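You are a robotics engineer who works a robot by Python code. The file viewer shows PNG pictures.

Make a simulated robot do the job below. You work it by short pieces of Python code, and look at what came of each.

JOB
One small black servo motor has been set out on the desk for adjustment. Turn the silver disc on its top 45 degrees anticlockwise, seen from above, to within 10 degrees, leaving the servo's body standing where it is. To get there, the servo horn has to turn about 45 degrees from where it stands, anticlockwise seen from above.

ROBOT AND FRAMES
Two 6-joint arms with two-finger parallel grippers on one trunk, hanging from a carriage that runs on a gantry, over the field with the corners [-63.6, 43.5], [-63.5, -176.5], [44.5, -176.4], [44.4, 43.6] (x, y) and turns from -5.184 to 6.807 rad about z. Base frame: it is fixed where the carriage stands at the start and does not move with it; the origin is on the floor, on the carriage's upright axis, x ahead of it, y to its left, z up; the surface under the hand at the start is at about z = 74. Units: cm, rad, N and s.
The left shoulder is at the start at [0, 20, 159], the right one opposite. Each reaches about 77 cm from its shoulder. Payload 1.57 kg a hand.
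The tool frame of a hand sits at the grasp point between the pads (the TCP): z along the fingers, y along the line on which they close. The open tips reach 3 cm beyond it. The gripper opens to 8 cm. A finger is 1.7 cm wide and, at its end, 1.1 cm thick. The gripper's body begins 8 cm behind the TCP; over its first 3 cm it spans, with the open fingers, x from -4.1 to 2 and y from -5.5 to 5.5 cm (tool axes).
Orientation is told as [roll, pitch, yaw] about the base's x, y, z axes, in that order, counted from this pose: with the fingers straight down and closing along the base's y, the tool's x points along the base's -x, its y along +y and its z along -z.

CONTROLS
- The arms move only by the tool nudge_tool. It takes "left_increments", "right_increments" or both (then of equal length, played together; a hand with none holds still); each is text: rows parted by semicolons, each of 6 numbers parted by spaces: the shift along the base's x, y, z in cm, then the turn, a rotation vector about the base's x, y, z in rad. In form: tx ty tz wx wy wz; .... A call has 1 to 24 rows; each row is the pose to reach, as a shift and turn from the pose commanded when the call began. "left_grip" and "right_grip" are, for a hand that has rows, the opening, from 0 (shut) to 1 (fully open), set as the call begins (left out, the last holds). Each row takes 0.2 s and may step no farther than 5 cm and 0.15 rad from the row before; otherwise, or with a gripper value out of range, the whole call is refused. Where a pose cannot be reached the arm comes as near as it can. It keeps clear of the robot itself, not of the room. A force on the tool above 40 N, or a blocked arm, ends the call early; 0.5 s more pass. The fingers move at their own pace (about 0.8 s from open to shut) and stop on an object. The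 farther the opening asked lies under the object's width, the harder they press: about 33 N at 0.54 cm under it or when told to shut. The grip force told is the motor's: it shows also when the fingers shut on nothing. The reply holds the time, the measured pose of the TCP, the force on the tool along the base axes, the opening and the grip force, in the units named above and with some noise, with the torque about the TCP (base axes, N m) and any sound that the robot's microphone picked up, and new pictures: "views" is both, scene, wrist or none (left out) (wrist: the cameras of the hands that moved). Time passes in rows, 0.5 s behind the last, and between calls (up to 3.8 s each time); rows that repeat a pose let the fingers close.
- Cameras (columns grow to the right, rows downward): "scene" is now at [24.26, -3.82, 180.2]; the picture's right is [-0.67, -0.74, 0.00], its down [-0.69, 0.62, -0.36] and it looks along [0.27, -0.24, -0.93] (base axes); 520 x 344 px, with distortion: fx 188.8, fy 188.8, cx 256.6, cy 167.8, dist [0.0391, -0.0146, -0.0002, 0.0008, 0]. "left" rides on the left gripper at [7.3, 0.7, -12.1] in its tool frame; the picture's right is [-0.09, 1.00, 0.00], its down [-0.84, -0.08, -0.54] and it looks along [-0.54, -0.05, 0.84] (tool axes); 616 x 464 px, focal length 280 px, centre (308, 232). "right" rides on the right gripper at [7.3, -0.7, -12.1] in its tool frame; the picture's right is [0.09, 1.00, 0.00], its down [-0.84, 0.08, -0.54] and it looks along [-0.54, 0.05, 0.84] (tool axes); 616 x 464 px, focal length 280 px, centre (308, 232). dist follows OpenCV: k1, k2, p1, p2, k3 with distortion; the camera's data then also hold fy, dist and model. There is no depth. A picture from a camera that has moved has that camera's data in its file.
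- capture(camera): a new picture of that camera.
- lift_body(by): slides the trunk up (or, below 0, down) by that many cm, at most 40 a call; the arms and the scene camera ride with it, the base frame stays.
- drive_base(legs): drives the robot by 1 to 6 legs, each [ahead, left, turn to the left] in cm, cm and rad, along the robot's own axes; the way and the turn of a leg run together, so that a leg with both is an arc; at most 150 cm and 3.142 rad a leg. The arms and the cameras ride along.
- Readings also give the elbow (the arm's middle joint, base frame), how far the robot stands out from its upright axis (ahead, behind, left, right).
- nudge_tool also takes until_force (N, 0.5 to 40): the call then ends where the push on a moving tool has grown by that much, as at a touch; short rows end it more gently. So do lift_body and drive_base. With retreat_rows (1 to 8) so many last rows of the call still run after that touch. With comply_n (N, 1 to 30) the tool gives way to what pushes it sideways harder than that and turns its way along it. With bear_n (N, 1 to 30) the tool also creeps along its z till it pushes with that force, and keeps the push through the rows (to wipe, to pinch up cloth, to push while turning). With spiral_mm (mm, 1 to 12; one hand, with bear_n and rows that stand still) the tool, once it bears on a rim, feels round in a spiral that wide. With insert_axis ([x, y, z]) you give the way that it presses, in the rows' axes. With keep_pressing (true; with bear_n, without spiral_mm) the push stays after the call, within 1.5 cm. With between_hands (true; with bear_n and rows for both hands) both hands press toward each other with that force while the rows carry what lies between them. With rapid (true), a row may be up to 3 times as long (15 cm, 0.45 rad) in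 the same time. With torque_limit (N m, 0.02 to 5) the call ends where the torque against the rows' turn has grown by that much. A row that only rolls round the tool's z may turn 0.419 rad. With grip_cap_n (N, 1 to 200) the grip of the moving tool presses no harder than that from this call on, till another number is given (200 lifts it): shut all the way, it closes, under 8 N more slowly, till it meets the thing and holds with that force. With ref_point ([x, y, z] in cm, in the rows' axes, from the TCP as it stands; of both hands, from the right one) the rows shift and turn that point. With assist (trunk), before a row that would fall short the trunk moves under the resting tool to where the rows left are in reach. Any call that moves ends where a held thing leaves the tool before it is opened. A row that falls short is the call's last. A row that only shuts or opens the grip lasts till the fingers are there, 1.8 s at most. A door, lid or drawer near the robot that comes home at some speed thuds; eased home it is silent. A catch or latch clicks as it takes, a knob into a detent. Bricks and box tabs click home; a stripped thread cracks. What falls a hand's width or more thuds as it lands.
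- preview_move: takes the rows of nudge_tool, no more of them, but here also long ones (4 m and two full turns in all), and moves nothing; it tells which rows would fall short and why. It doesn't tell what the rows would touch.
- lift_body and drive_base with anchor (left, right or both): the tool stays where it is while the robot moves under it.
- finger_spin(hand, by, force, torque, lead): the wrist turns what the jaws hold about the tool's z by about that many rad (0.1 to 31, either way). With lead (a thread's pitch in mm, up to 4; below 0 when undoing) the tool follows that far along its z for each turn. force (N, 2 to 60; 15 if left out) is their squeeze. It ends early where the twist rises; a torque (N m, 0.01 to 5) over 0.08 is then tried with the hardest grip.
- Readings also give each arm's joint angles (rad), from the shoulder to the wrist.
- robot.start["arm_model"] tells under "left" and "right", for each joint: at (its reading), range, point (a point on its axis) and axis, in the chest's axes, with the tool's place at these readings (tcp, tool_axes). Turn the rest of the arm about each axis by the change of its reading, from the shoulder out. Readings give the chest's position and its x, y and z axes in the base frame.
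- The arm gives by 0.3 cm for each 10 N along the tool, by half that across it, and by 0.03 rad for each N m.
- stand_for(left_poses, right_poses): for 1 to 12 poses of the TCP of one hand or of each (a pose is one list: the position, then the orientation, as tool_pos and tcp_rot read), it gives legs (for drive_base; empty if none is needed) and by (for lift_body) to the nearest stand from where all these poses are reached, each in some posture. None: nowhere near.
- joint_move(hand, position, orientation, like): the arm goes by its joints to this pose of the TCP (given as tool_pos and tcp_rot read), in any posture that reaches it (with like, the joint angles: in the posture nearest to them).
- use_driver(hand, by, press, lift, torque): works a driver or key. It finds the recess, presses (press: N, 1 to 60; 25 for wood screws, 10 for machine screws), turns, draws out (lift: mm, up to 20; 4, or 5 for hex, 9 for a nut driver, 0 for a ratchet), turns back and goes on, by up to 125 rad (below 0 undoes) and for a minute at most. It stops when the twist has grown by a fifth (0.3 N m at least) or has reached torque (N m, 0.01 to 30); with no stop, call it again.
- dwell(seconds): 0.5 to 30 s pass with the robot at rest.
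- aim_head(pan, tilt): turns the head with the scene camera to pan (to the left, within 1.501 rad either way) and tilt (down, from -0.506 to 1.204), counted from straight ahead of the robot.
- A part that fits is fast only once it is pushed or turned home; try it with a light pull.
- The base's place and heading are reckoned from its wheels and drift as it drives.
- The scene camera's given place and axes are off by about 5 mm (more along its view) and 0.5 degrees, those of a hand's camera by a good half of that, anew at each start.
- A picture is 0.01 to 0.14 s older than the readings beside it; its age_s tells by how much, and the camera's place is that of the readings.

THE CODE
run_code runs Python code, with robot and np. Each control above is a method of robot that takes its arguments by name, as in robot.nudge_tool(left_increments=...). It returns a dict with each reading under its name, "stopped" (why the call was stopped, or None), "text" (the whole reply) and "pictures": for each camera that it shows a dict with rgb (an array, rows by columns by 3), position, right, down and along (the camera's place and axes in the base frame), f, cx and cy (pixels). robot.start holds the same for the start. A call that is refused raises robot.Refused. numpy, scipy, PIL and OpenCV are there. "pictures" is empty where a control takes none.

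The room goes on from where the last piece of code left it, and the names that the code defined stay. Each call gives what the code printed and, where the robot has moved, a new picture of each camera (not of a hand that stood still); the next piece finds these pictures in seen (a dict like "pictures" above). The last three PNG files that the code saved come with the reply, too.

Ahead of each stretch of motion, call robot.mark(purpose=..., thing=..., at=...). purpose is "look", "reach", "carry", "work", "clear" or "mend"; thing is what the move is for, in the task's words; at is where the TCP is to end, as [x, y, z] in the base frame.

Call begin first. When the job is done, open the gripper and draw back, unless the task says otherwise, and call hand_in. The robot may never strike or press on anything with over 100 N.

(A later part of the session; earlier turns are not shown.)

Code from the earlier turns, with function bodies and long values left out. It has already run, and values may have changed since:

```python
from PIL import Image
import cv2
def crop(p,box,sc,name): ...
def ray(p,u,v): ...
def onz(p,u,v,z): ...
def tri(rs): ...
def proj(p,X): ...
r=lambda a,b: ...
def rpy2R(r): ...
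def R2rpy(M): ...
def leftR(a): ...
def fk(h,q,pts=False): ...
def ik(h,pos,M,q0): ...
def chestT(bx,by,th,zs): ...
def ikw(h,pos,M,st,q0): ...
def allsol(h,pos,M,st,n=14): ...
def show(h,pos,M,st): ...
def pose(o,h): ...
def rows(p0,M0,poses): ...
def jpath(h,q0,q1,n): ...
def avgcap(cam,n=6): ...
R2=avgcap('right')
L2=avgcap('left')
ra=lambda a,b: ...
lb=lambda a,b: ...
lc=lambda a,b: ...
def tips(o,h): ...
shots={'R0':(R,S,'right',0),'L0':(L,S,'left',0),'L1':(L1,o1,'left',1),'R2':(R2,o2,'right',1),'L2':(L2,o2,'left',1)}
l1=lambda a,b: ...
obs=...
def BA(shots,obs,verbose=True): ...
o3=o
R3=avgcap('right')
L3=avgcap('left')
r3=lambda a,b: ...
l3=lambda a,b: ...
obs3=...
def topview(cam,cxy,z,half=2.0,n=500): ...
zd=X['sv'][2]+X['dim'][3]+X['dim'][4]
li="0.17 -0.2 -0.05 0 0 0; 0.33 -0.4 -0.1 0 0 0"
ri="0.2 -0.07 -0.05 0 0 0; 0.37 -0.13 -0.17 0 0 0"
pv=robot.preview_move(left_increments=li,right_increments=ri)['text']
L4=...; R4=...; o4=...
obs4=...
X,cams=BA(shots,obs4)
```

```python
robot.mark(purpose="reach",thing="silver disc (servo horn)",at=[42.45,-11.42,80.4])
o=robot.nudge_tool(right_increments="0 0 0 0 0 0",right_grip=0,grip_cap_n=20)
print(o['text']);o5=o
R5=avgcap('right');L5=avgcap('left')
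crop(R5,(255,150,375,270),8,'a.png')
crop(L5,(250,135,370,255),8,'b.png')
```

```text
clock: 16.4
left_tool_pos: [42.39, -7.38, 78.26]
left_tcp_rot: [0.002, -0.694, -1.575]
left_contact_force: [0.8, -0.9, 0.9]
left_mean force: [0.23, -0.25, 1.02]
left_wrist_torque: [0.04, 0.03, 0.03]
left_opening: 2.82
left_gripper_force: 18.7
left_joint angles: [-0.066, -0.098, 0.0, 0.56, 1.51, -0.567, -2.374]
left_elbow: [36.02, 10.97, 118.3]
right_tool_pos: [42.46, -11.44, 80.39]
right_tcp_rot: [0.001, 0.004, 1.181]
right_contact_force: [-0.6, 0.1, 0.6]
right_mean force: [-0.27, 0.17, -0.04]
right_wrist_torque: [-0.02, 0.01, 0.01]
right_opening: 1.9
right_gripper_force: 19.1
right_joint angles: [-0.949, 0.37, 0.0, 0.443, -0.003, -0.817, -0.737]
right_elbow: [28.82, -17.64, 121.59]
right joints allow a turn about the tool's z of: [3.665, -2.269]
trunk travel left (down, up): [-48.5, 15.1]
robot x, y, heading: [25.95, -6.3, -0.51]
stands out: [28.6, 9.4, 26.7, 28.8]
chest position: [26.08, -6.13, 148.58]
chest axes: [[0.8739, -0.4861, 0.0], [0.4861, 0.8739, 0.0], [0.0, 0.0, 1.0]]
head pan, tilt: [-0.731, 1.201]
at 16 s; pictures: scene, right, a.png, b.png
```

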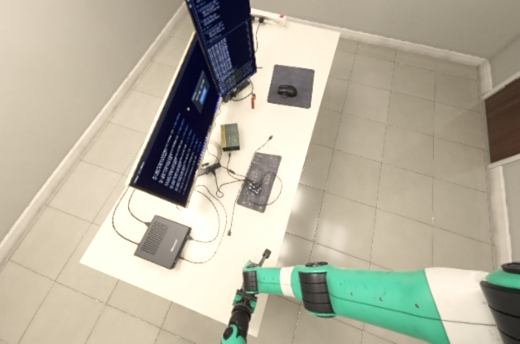

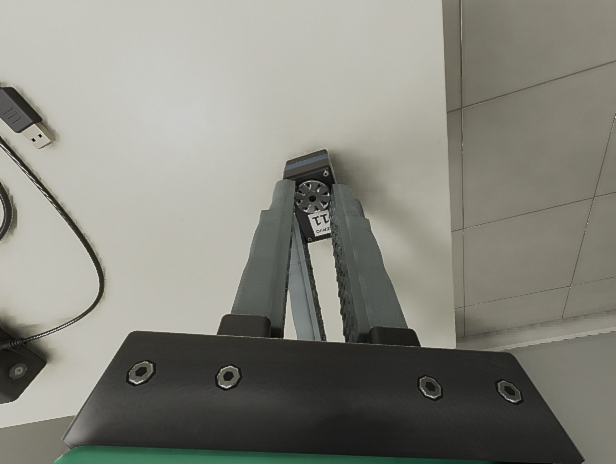

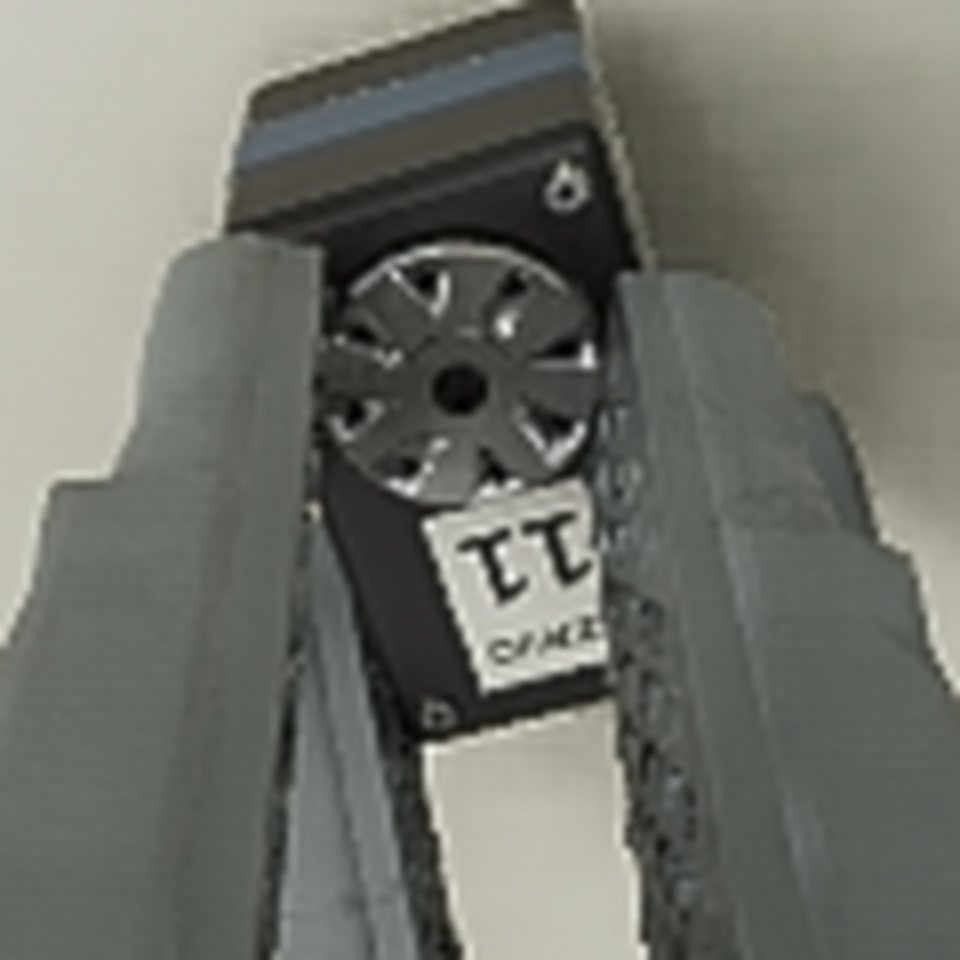

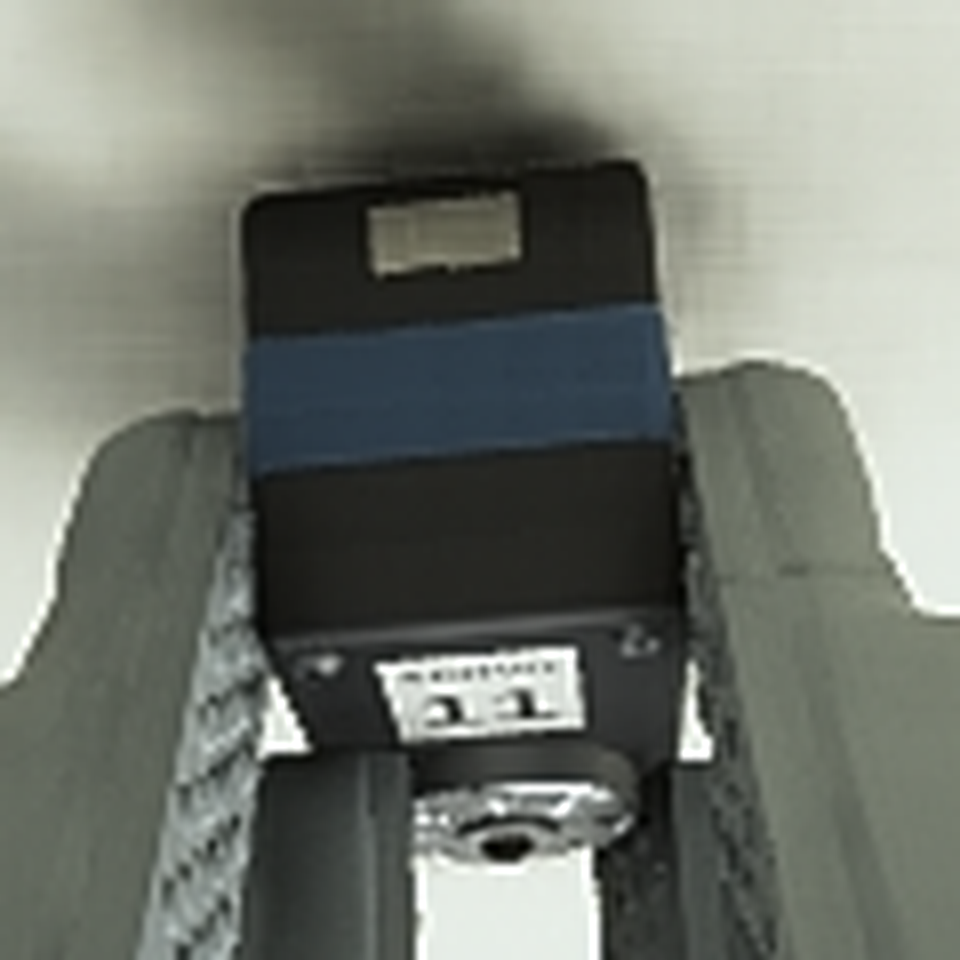

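```python
robot.mark(purpose="work",thing="silver disc (servo horn)",at=[42.45,-11.42,80.4])
ri='; '.join('0 0 0 0 0 %.4f'%np.radians(a) for a in (4,9,14.5,20,25.5,30))
o=robot.nudge_tool(right_increments=ri,torque_limit=0.4)
print(o['text']);o6=o
R6=avgcap('right');L6=avgcap('left')
def fixcam(p,h):
    A=np.c_[p['right'],p['down'],p['along']];d=X['c'+h[0]];A2=A@cv2.Rodrigues(d[3:])[0]
    return dict(position=p['position']+A@d[:3],right=A2[:,0],down=A2[:,1],along=A2[:,2],f=p['f'],cx=p['cx']-.5,cy=p['cy']-.5,rgb=p['rgb'])
crop(R6,(255,150,375,270),8,'a.png')
crop(L6,(250,135,370,255),8,'b.png')
Image.fromarray(np.hstack([topview(fixcam(p,'r'),X['sv'][:2],77.88) for p in(R4,R5,R6)])).save('c.png')
```

```text
clock: 18.0
left_tool_pos: [42.39, -7.38, 78.26]
left_tcp_rot: [0.003, -0.695, -1.573]
left_contact_force: [1.7, 0.4, 0.4]
left_wrist_torque: [0.02, 0.02, 0.09]
left_opening: 2.82
left_gripper_force: 19.1
left_joint angles: [-0.066, -0.098, 0.0, 0.562, 1.511, -0.567, -2.372]
left_elbow: [36.02, 10.97, 118.3]
right_tool_pos: [42.44, -11.44, 80.39]
right_tcp_rot: [0.0, 0.002, 1.696]
right_contact_force: [0.1, -0.4, 0.3]
right_wrist_torque: [0.01, 0.0, 0.01]
right_opening: 1.9
right_gripper_force: 18.8
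right_joint angles: [-0.951, 0.367, 0.0, 0.45, -0.003, -0.819, -1.251]
right_elbow: [29.16, -17.78, 121.57]
right joints allow a turn about the tool's z of: [4.189, -1.745]
trunk travel left (down, up): [-48.5, 15.1]
robot x, y, heading: [25.95, -6.3, -0.51]
stands out: [28.6, 9.4, 26.7, 28.8]
chest position: [26.08, -6.13, 148.58]
chest axes: [[0.8739, -0.486, 0.0], [0.486, 0.8739, 0.0], [0.0, 0.0, 1.0]]
head pan, tilt: [-0.731, 1.201]
at 18 s; pictures: scene, right, a.png, b.png, c.png
```

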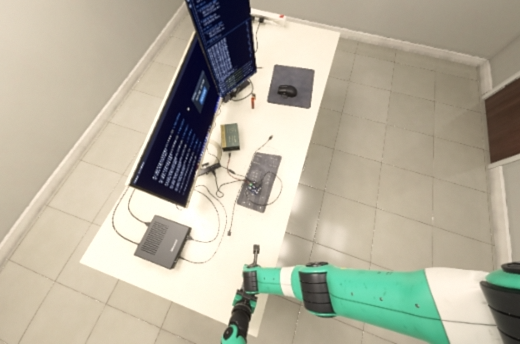

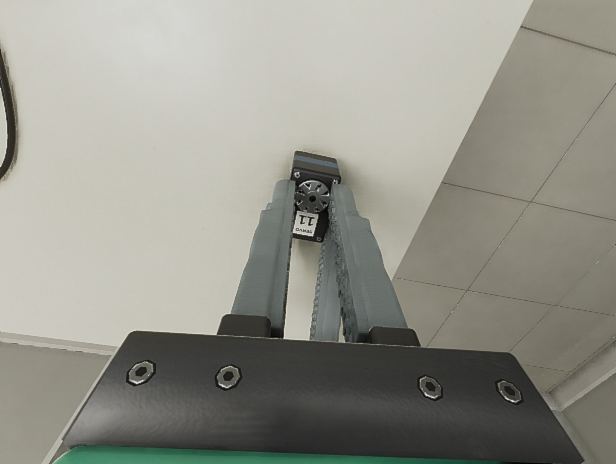

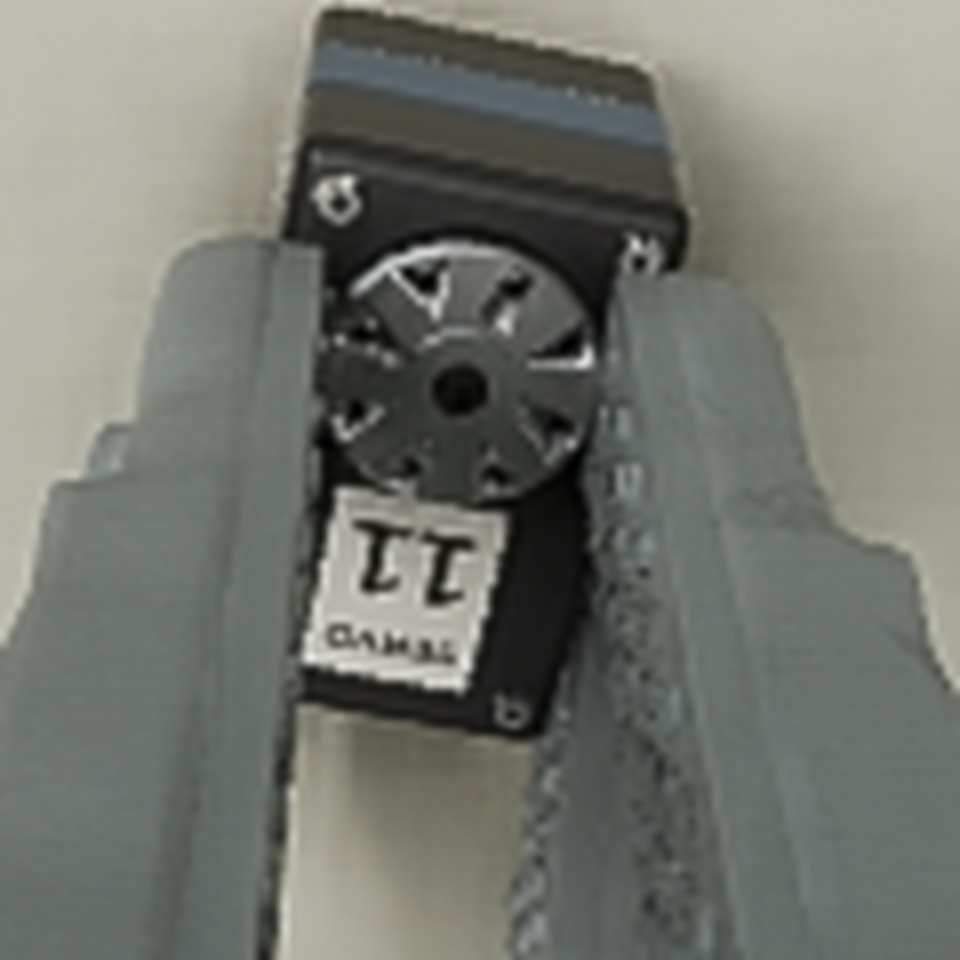

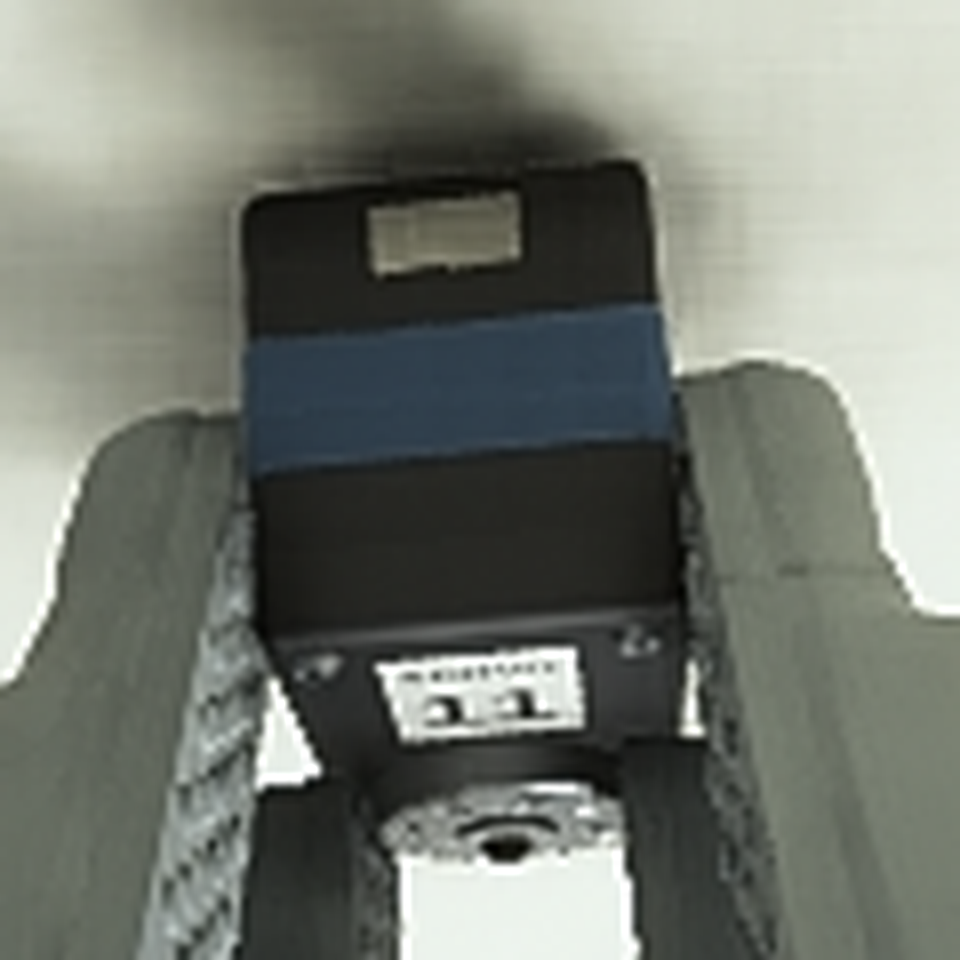

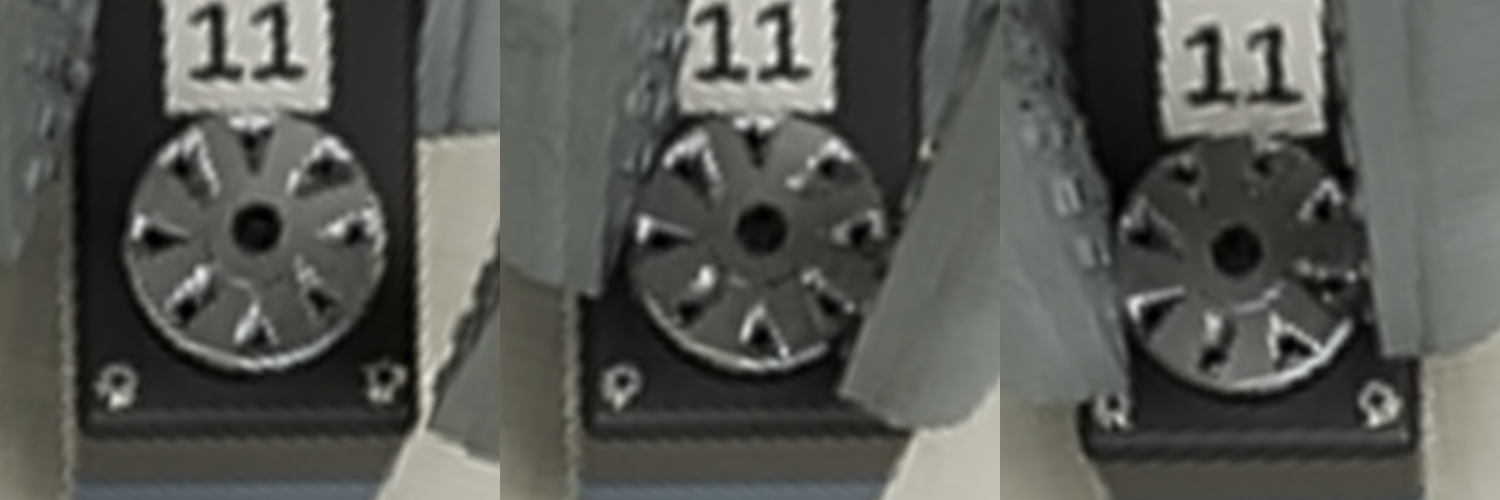

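```python
ri='; '.join('0 0 0 0 0 %.4f'%np.radians(a) for a in (5,10.7,15.7))
o=robot.nudge_tool(right_increments=ri,torque_limit=0.4)
print(o['text']);o7=o
print('turned',np.degrees(o7['right_tcp_rot'][2]-o5['right_tcp_rot'][2]))
R7=avgcap('right')
crop(R7,(255,150,375,270),8,'a.png')
Image.fromarray(np.hstack([topview(fixcam(p,'r'),X['sv'][:2],77.88) for p in(R5,R6,R7)])).save('c.png')
```

```text
clock: 19.0
left_tool_pos: [42.39, -7.38, 78.26]
left_tcp_rot: [0.003, -0.695, -1.573]
left_contact_force: [0.0, 0.2, 0.2]
left_wrist_torque: [0.01, -0.02, 0.06]
left_opening: 2.82
left_gripper_force: 19.1
left_joint angles: [-0.066, -0.098, 0.0, 0.562, 1.511, -0.567, -2.372]
left_elbow: [36.02, 10.97, 118.3]
right_tool_pos: [42.43, -11.44, 80.39]
right_tcp_rot: [-0.001, 0.003, 1.978]
right_contact_force: [-0.3, 0.9, 1.0]
right_wrist_torque: [-0.02, 0.0, -0.02]
right_opening: 1.9
right_gripper_force: 19.3
right_joint angles: [-0.951, 0.363, 0.0, 0.457, -0.003, -0.82, -1.531]
right_elbow: [28.85, -17.88, 121.32]
right joints allow a turn about the tool's z of: [4.538, -1.396]
trunk travel left (down, up): [-48.5, 15.1]
robot x, y, heading: [25.95, -6.3, -0.51]
stands out: [28.6, 9.4, 26.7, 28.8]
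chest position: [26.08, -6.13, 148.58]
chest axes: [[0.8739, -0.486, 0.0], [0.486, 0.8739, 0.0], [0.0, 0.0, 1.0]]
head pan, tilt: [-0.731, 1.201]
turned 45.66473627192661
at 19 s; pictures: scene, right, a.png, c.png
```

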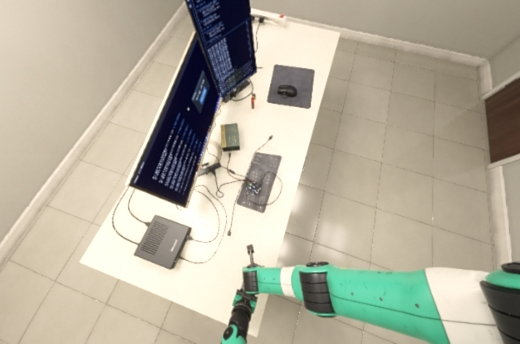

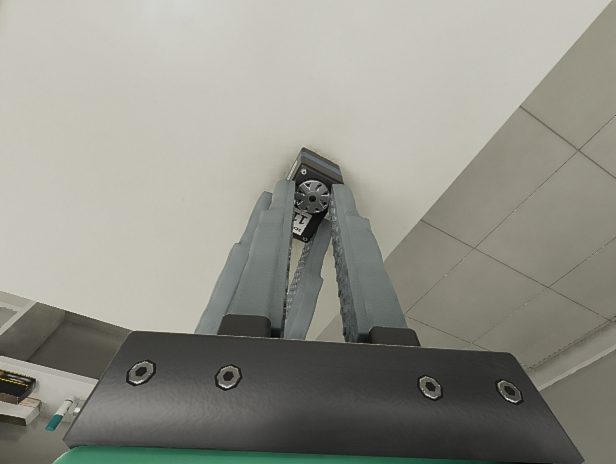

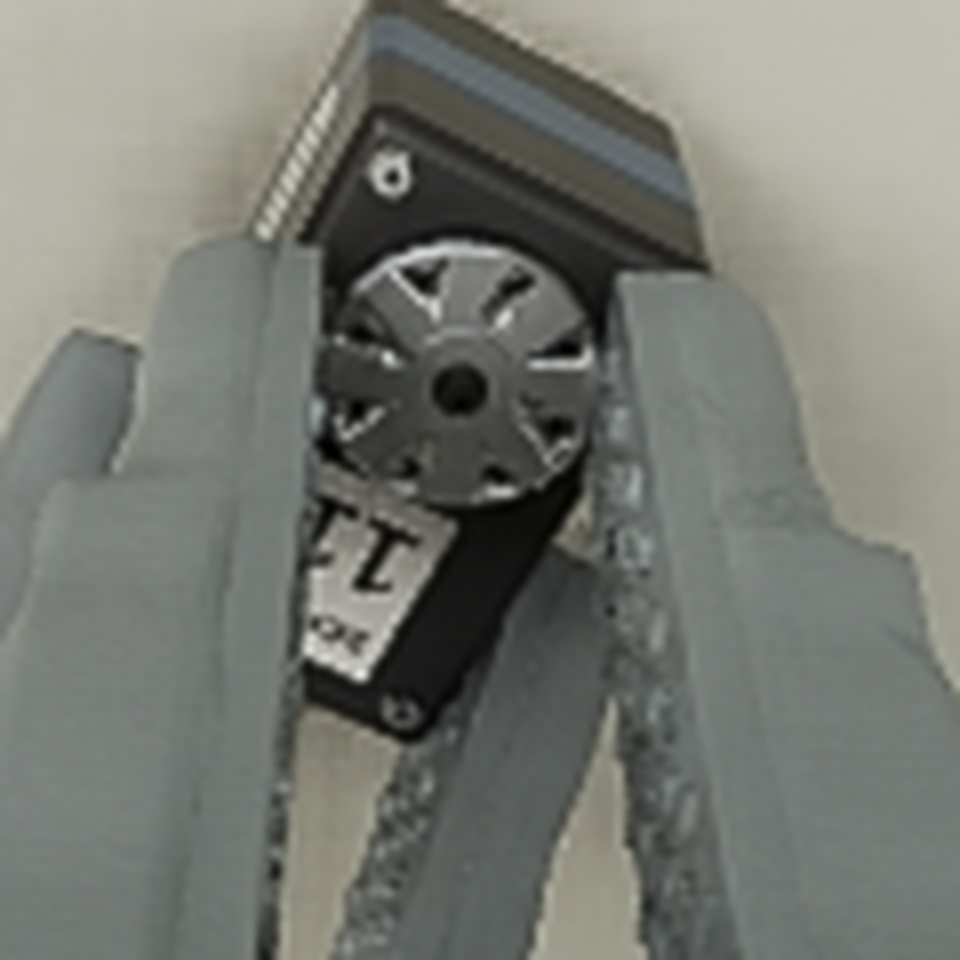

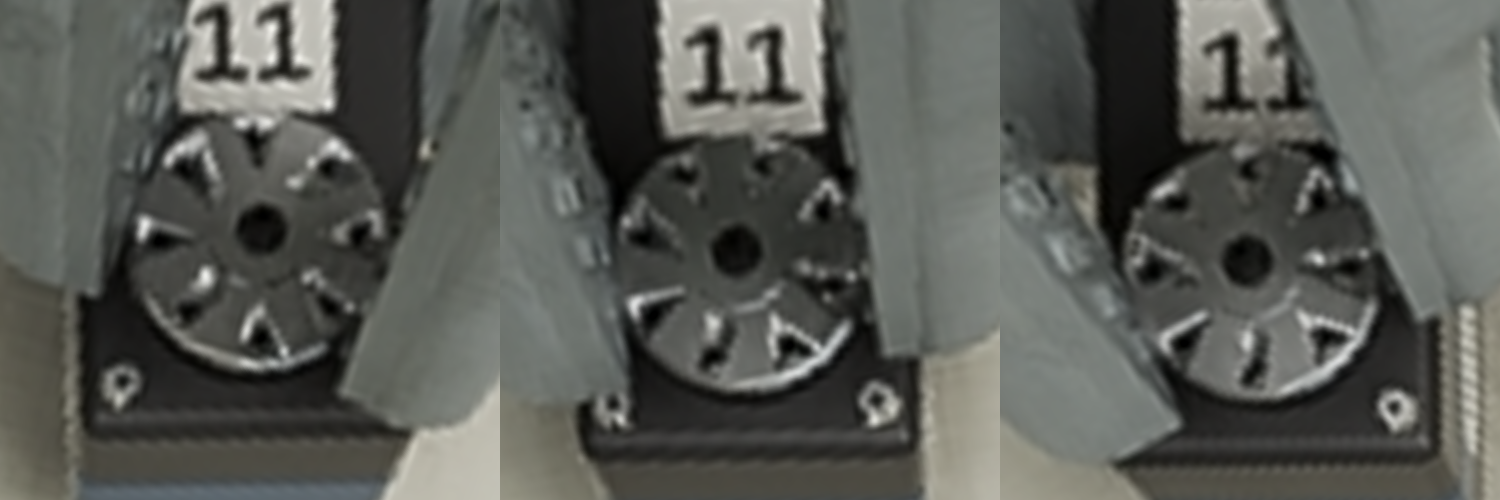

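```python
robot.mark(purpose="clear",thing="servo motor",at=[42.43,-11.44,92.4])
o=robot.nudge_tool(right_increments="0 0 0 0 0 0",right_grip=0.45)
print(o['stopped'],o['right_opening'],o['right_contact_force'])
o=robot.nudge_tool(left_increments="0 0 0 0 0 0",left_grip=0.65)
print(o['stopped'],o['left_opening'],o['left_contact_force'])
if o['left_opening']>4.5 and o['right_opening']>3:
    o=robot.lift_body(by=12)
    print(o['text'])
R8=avgcap('right');L8=avgcap('left')
crop(R8,(255,100,375,205),8,'a.png')
Image.fromarray(np.vstack([np.hstack([topview(fixcam(p,h),[42.4,-10.4],77.88,half=3.2) for p in ps]) for h,ps in(('r',(R2,R8)),('l',(L2,L8)))])).save('c.png')
```

```text
None 3.59 [0.5, 0.1, -0.3]
None 5.18 [-0.3, 0.1, -1.4]
clock: 22.3
left_tool_pos: [42.36, -7.48, 90.16]
left_tcp_rot: [0.005, -0.695, -1.574]
left_contact_force: [0.1, -0.1, -0.1]
left_wrist_torque: [-0.02, -0.01, 0.01]
left_opening: 5.18
left_gripper_force: 0.1
left_joint angles: [-0.061, -0.096, 0.0, 0.555, 1.513, -0.569, -2.382]
left_elbow: [36.29, 11.01, 130.07]
right_tool_pos: [42.4, -11.42, 92.45]
right_tcp_rot: [-0.002, 0.003, 1.978]
right_contact_force: [-1.2, 0.3, 0.2]
right_wrist_torque: [0.0, -0.02, -0.02]
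right_opening: 3.59
right_gripper_force: 0.2
right_joint angles: [-0.951, 0.367, 0.0, 0.447, -0.003, -0.813, -1.531]
right_elbow: [29.25, -17.81, 133.59]
trunk travel left (down, up): [-60.5, 3.1]
robot x, y, heading: [25.95, -6.3, -0.51]
stands out: [28.6, 9.4, 26.6, 28.8]
chest position: [25.99, -6.27, 160.55]
chest axes: [[0.8739, -0.486, -0.0001], [0.486, 0.8739, 0.0], [0.0001, 0.0, 1.0]]
head pan, tilt: [-0.731, 1.201]
at 22 s; pictures: scene, right, left, a.png, c.png
```

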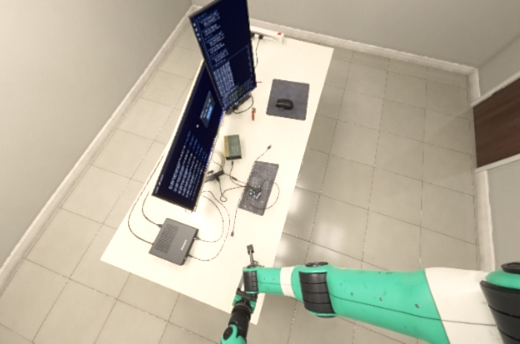

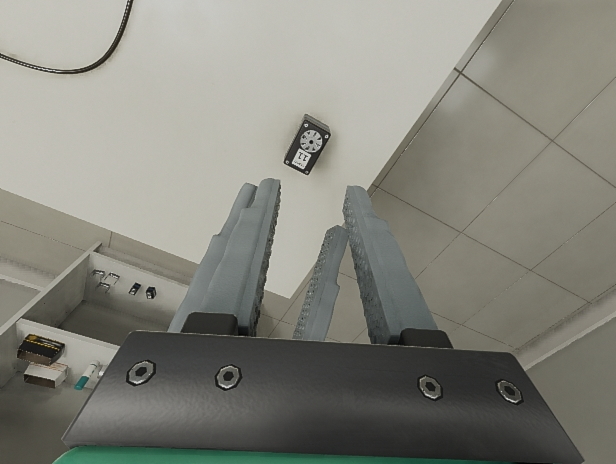

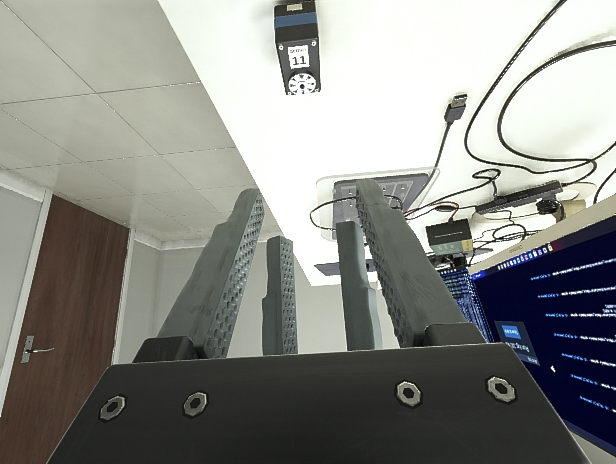

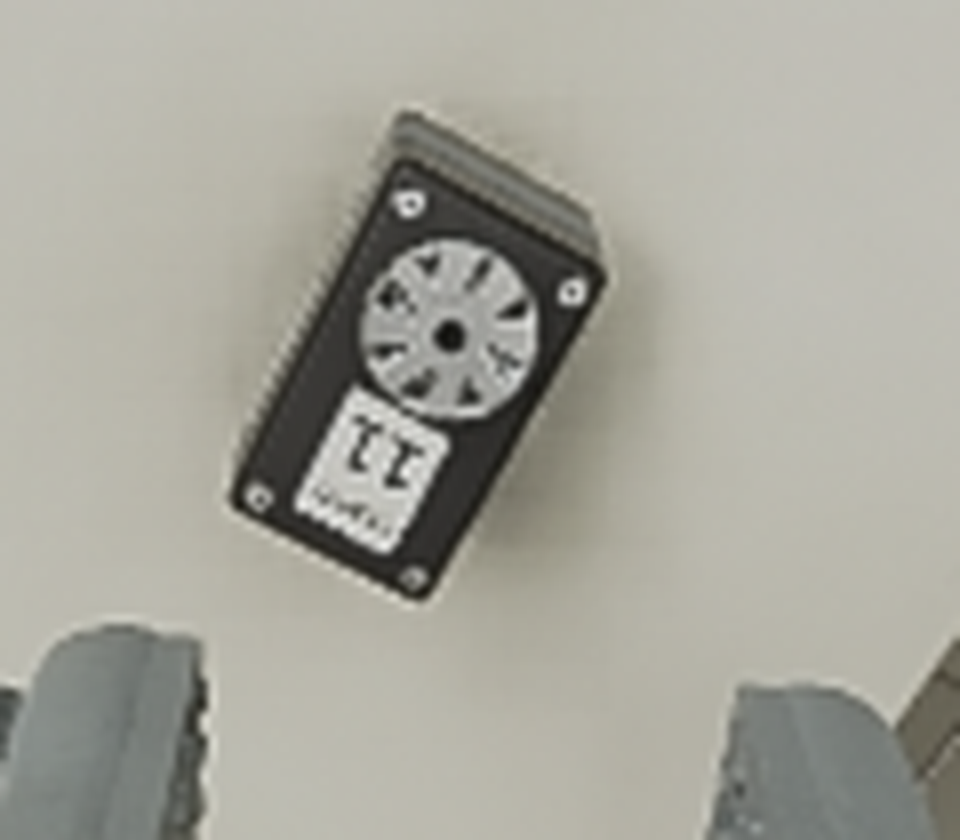

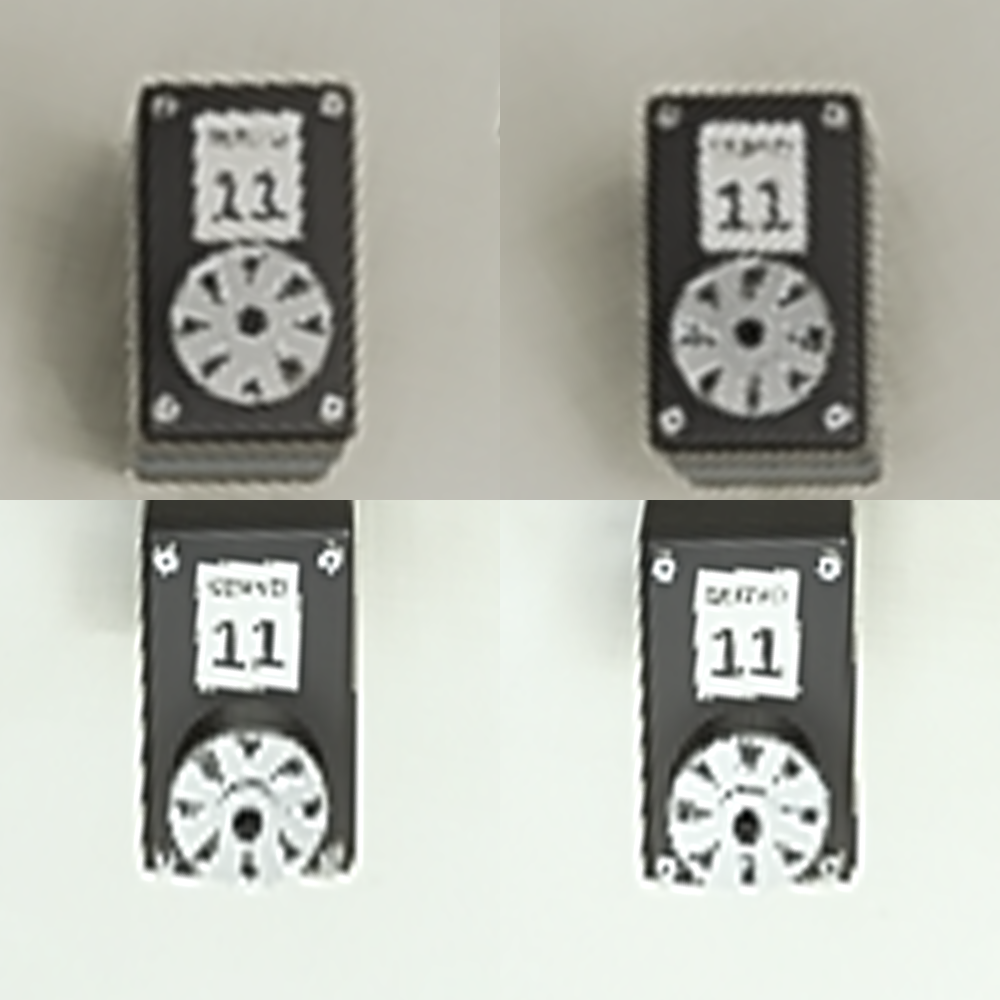

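Request:
hand_in()

```text
Handed in.
```

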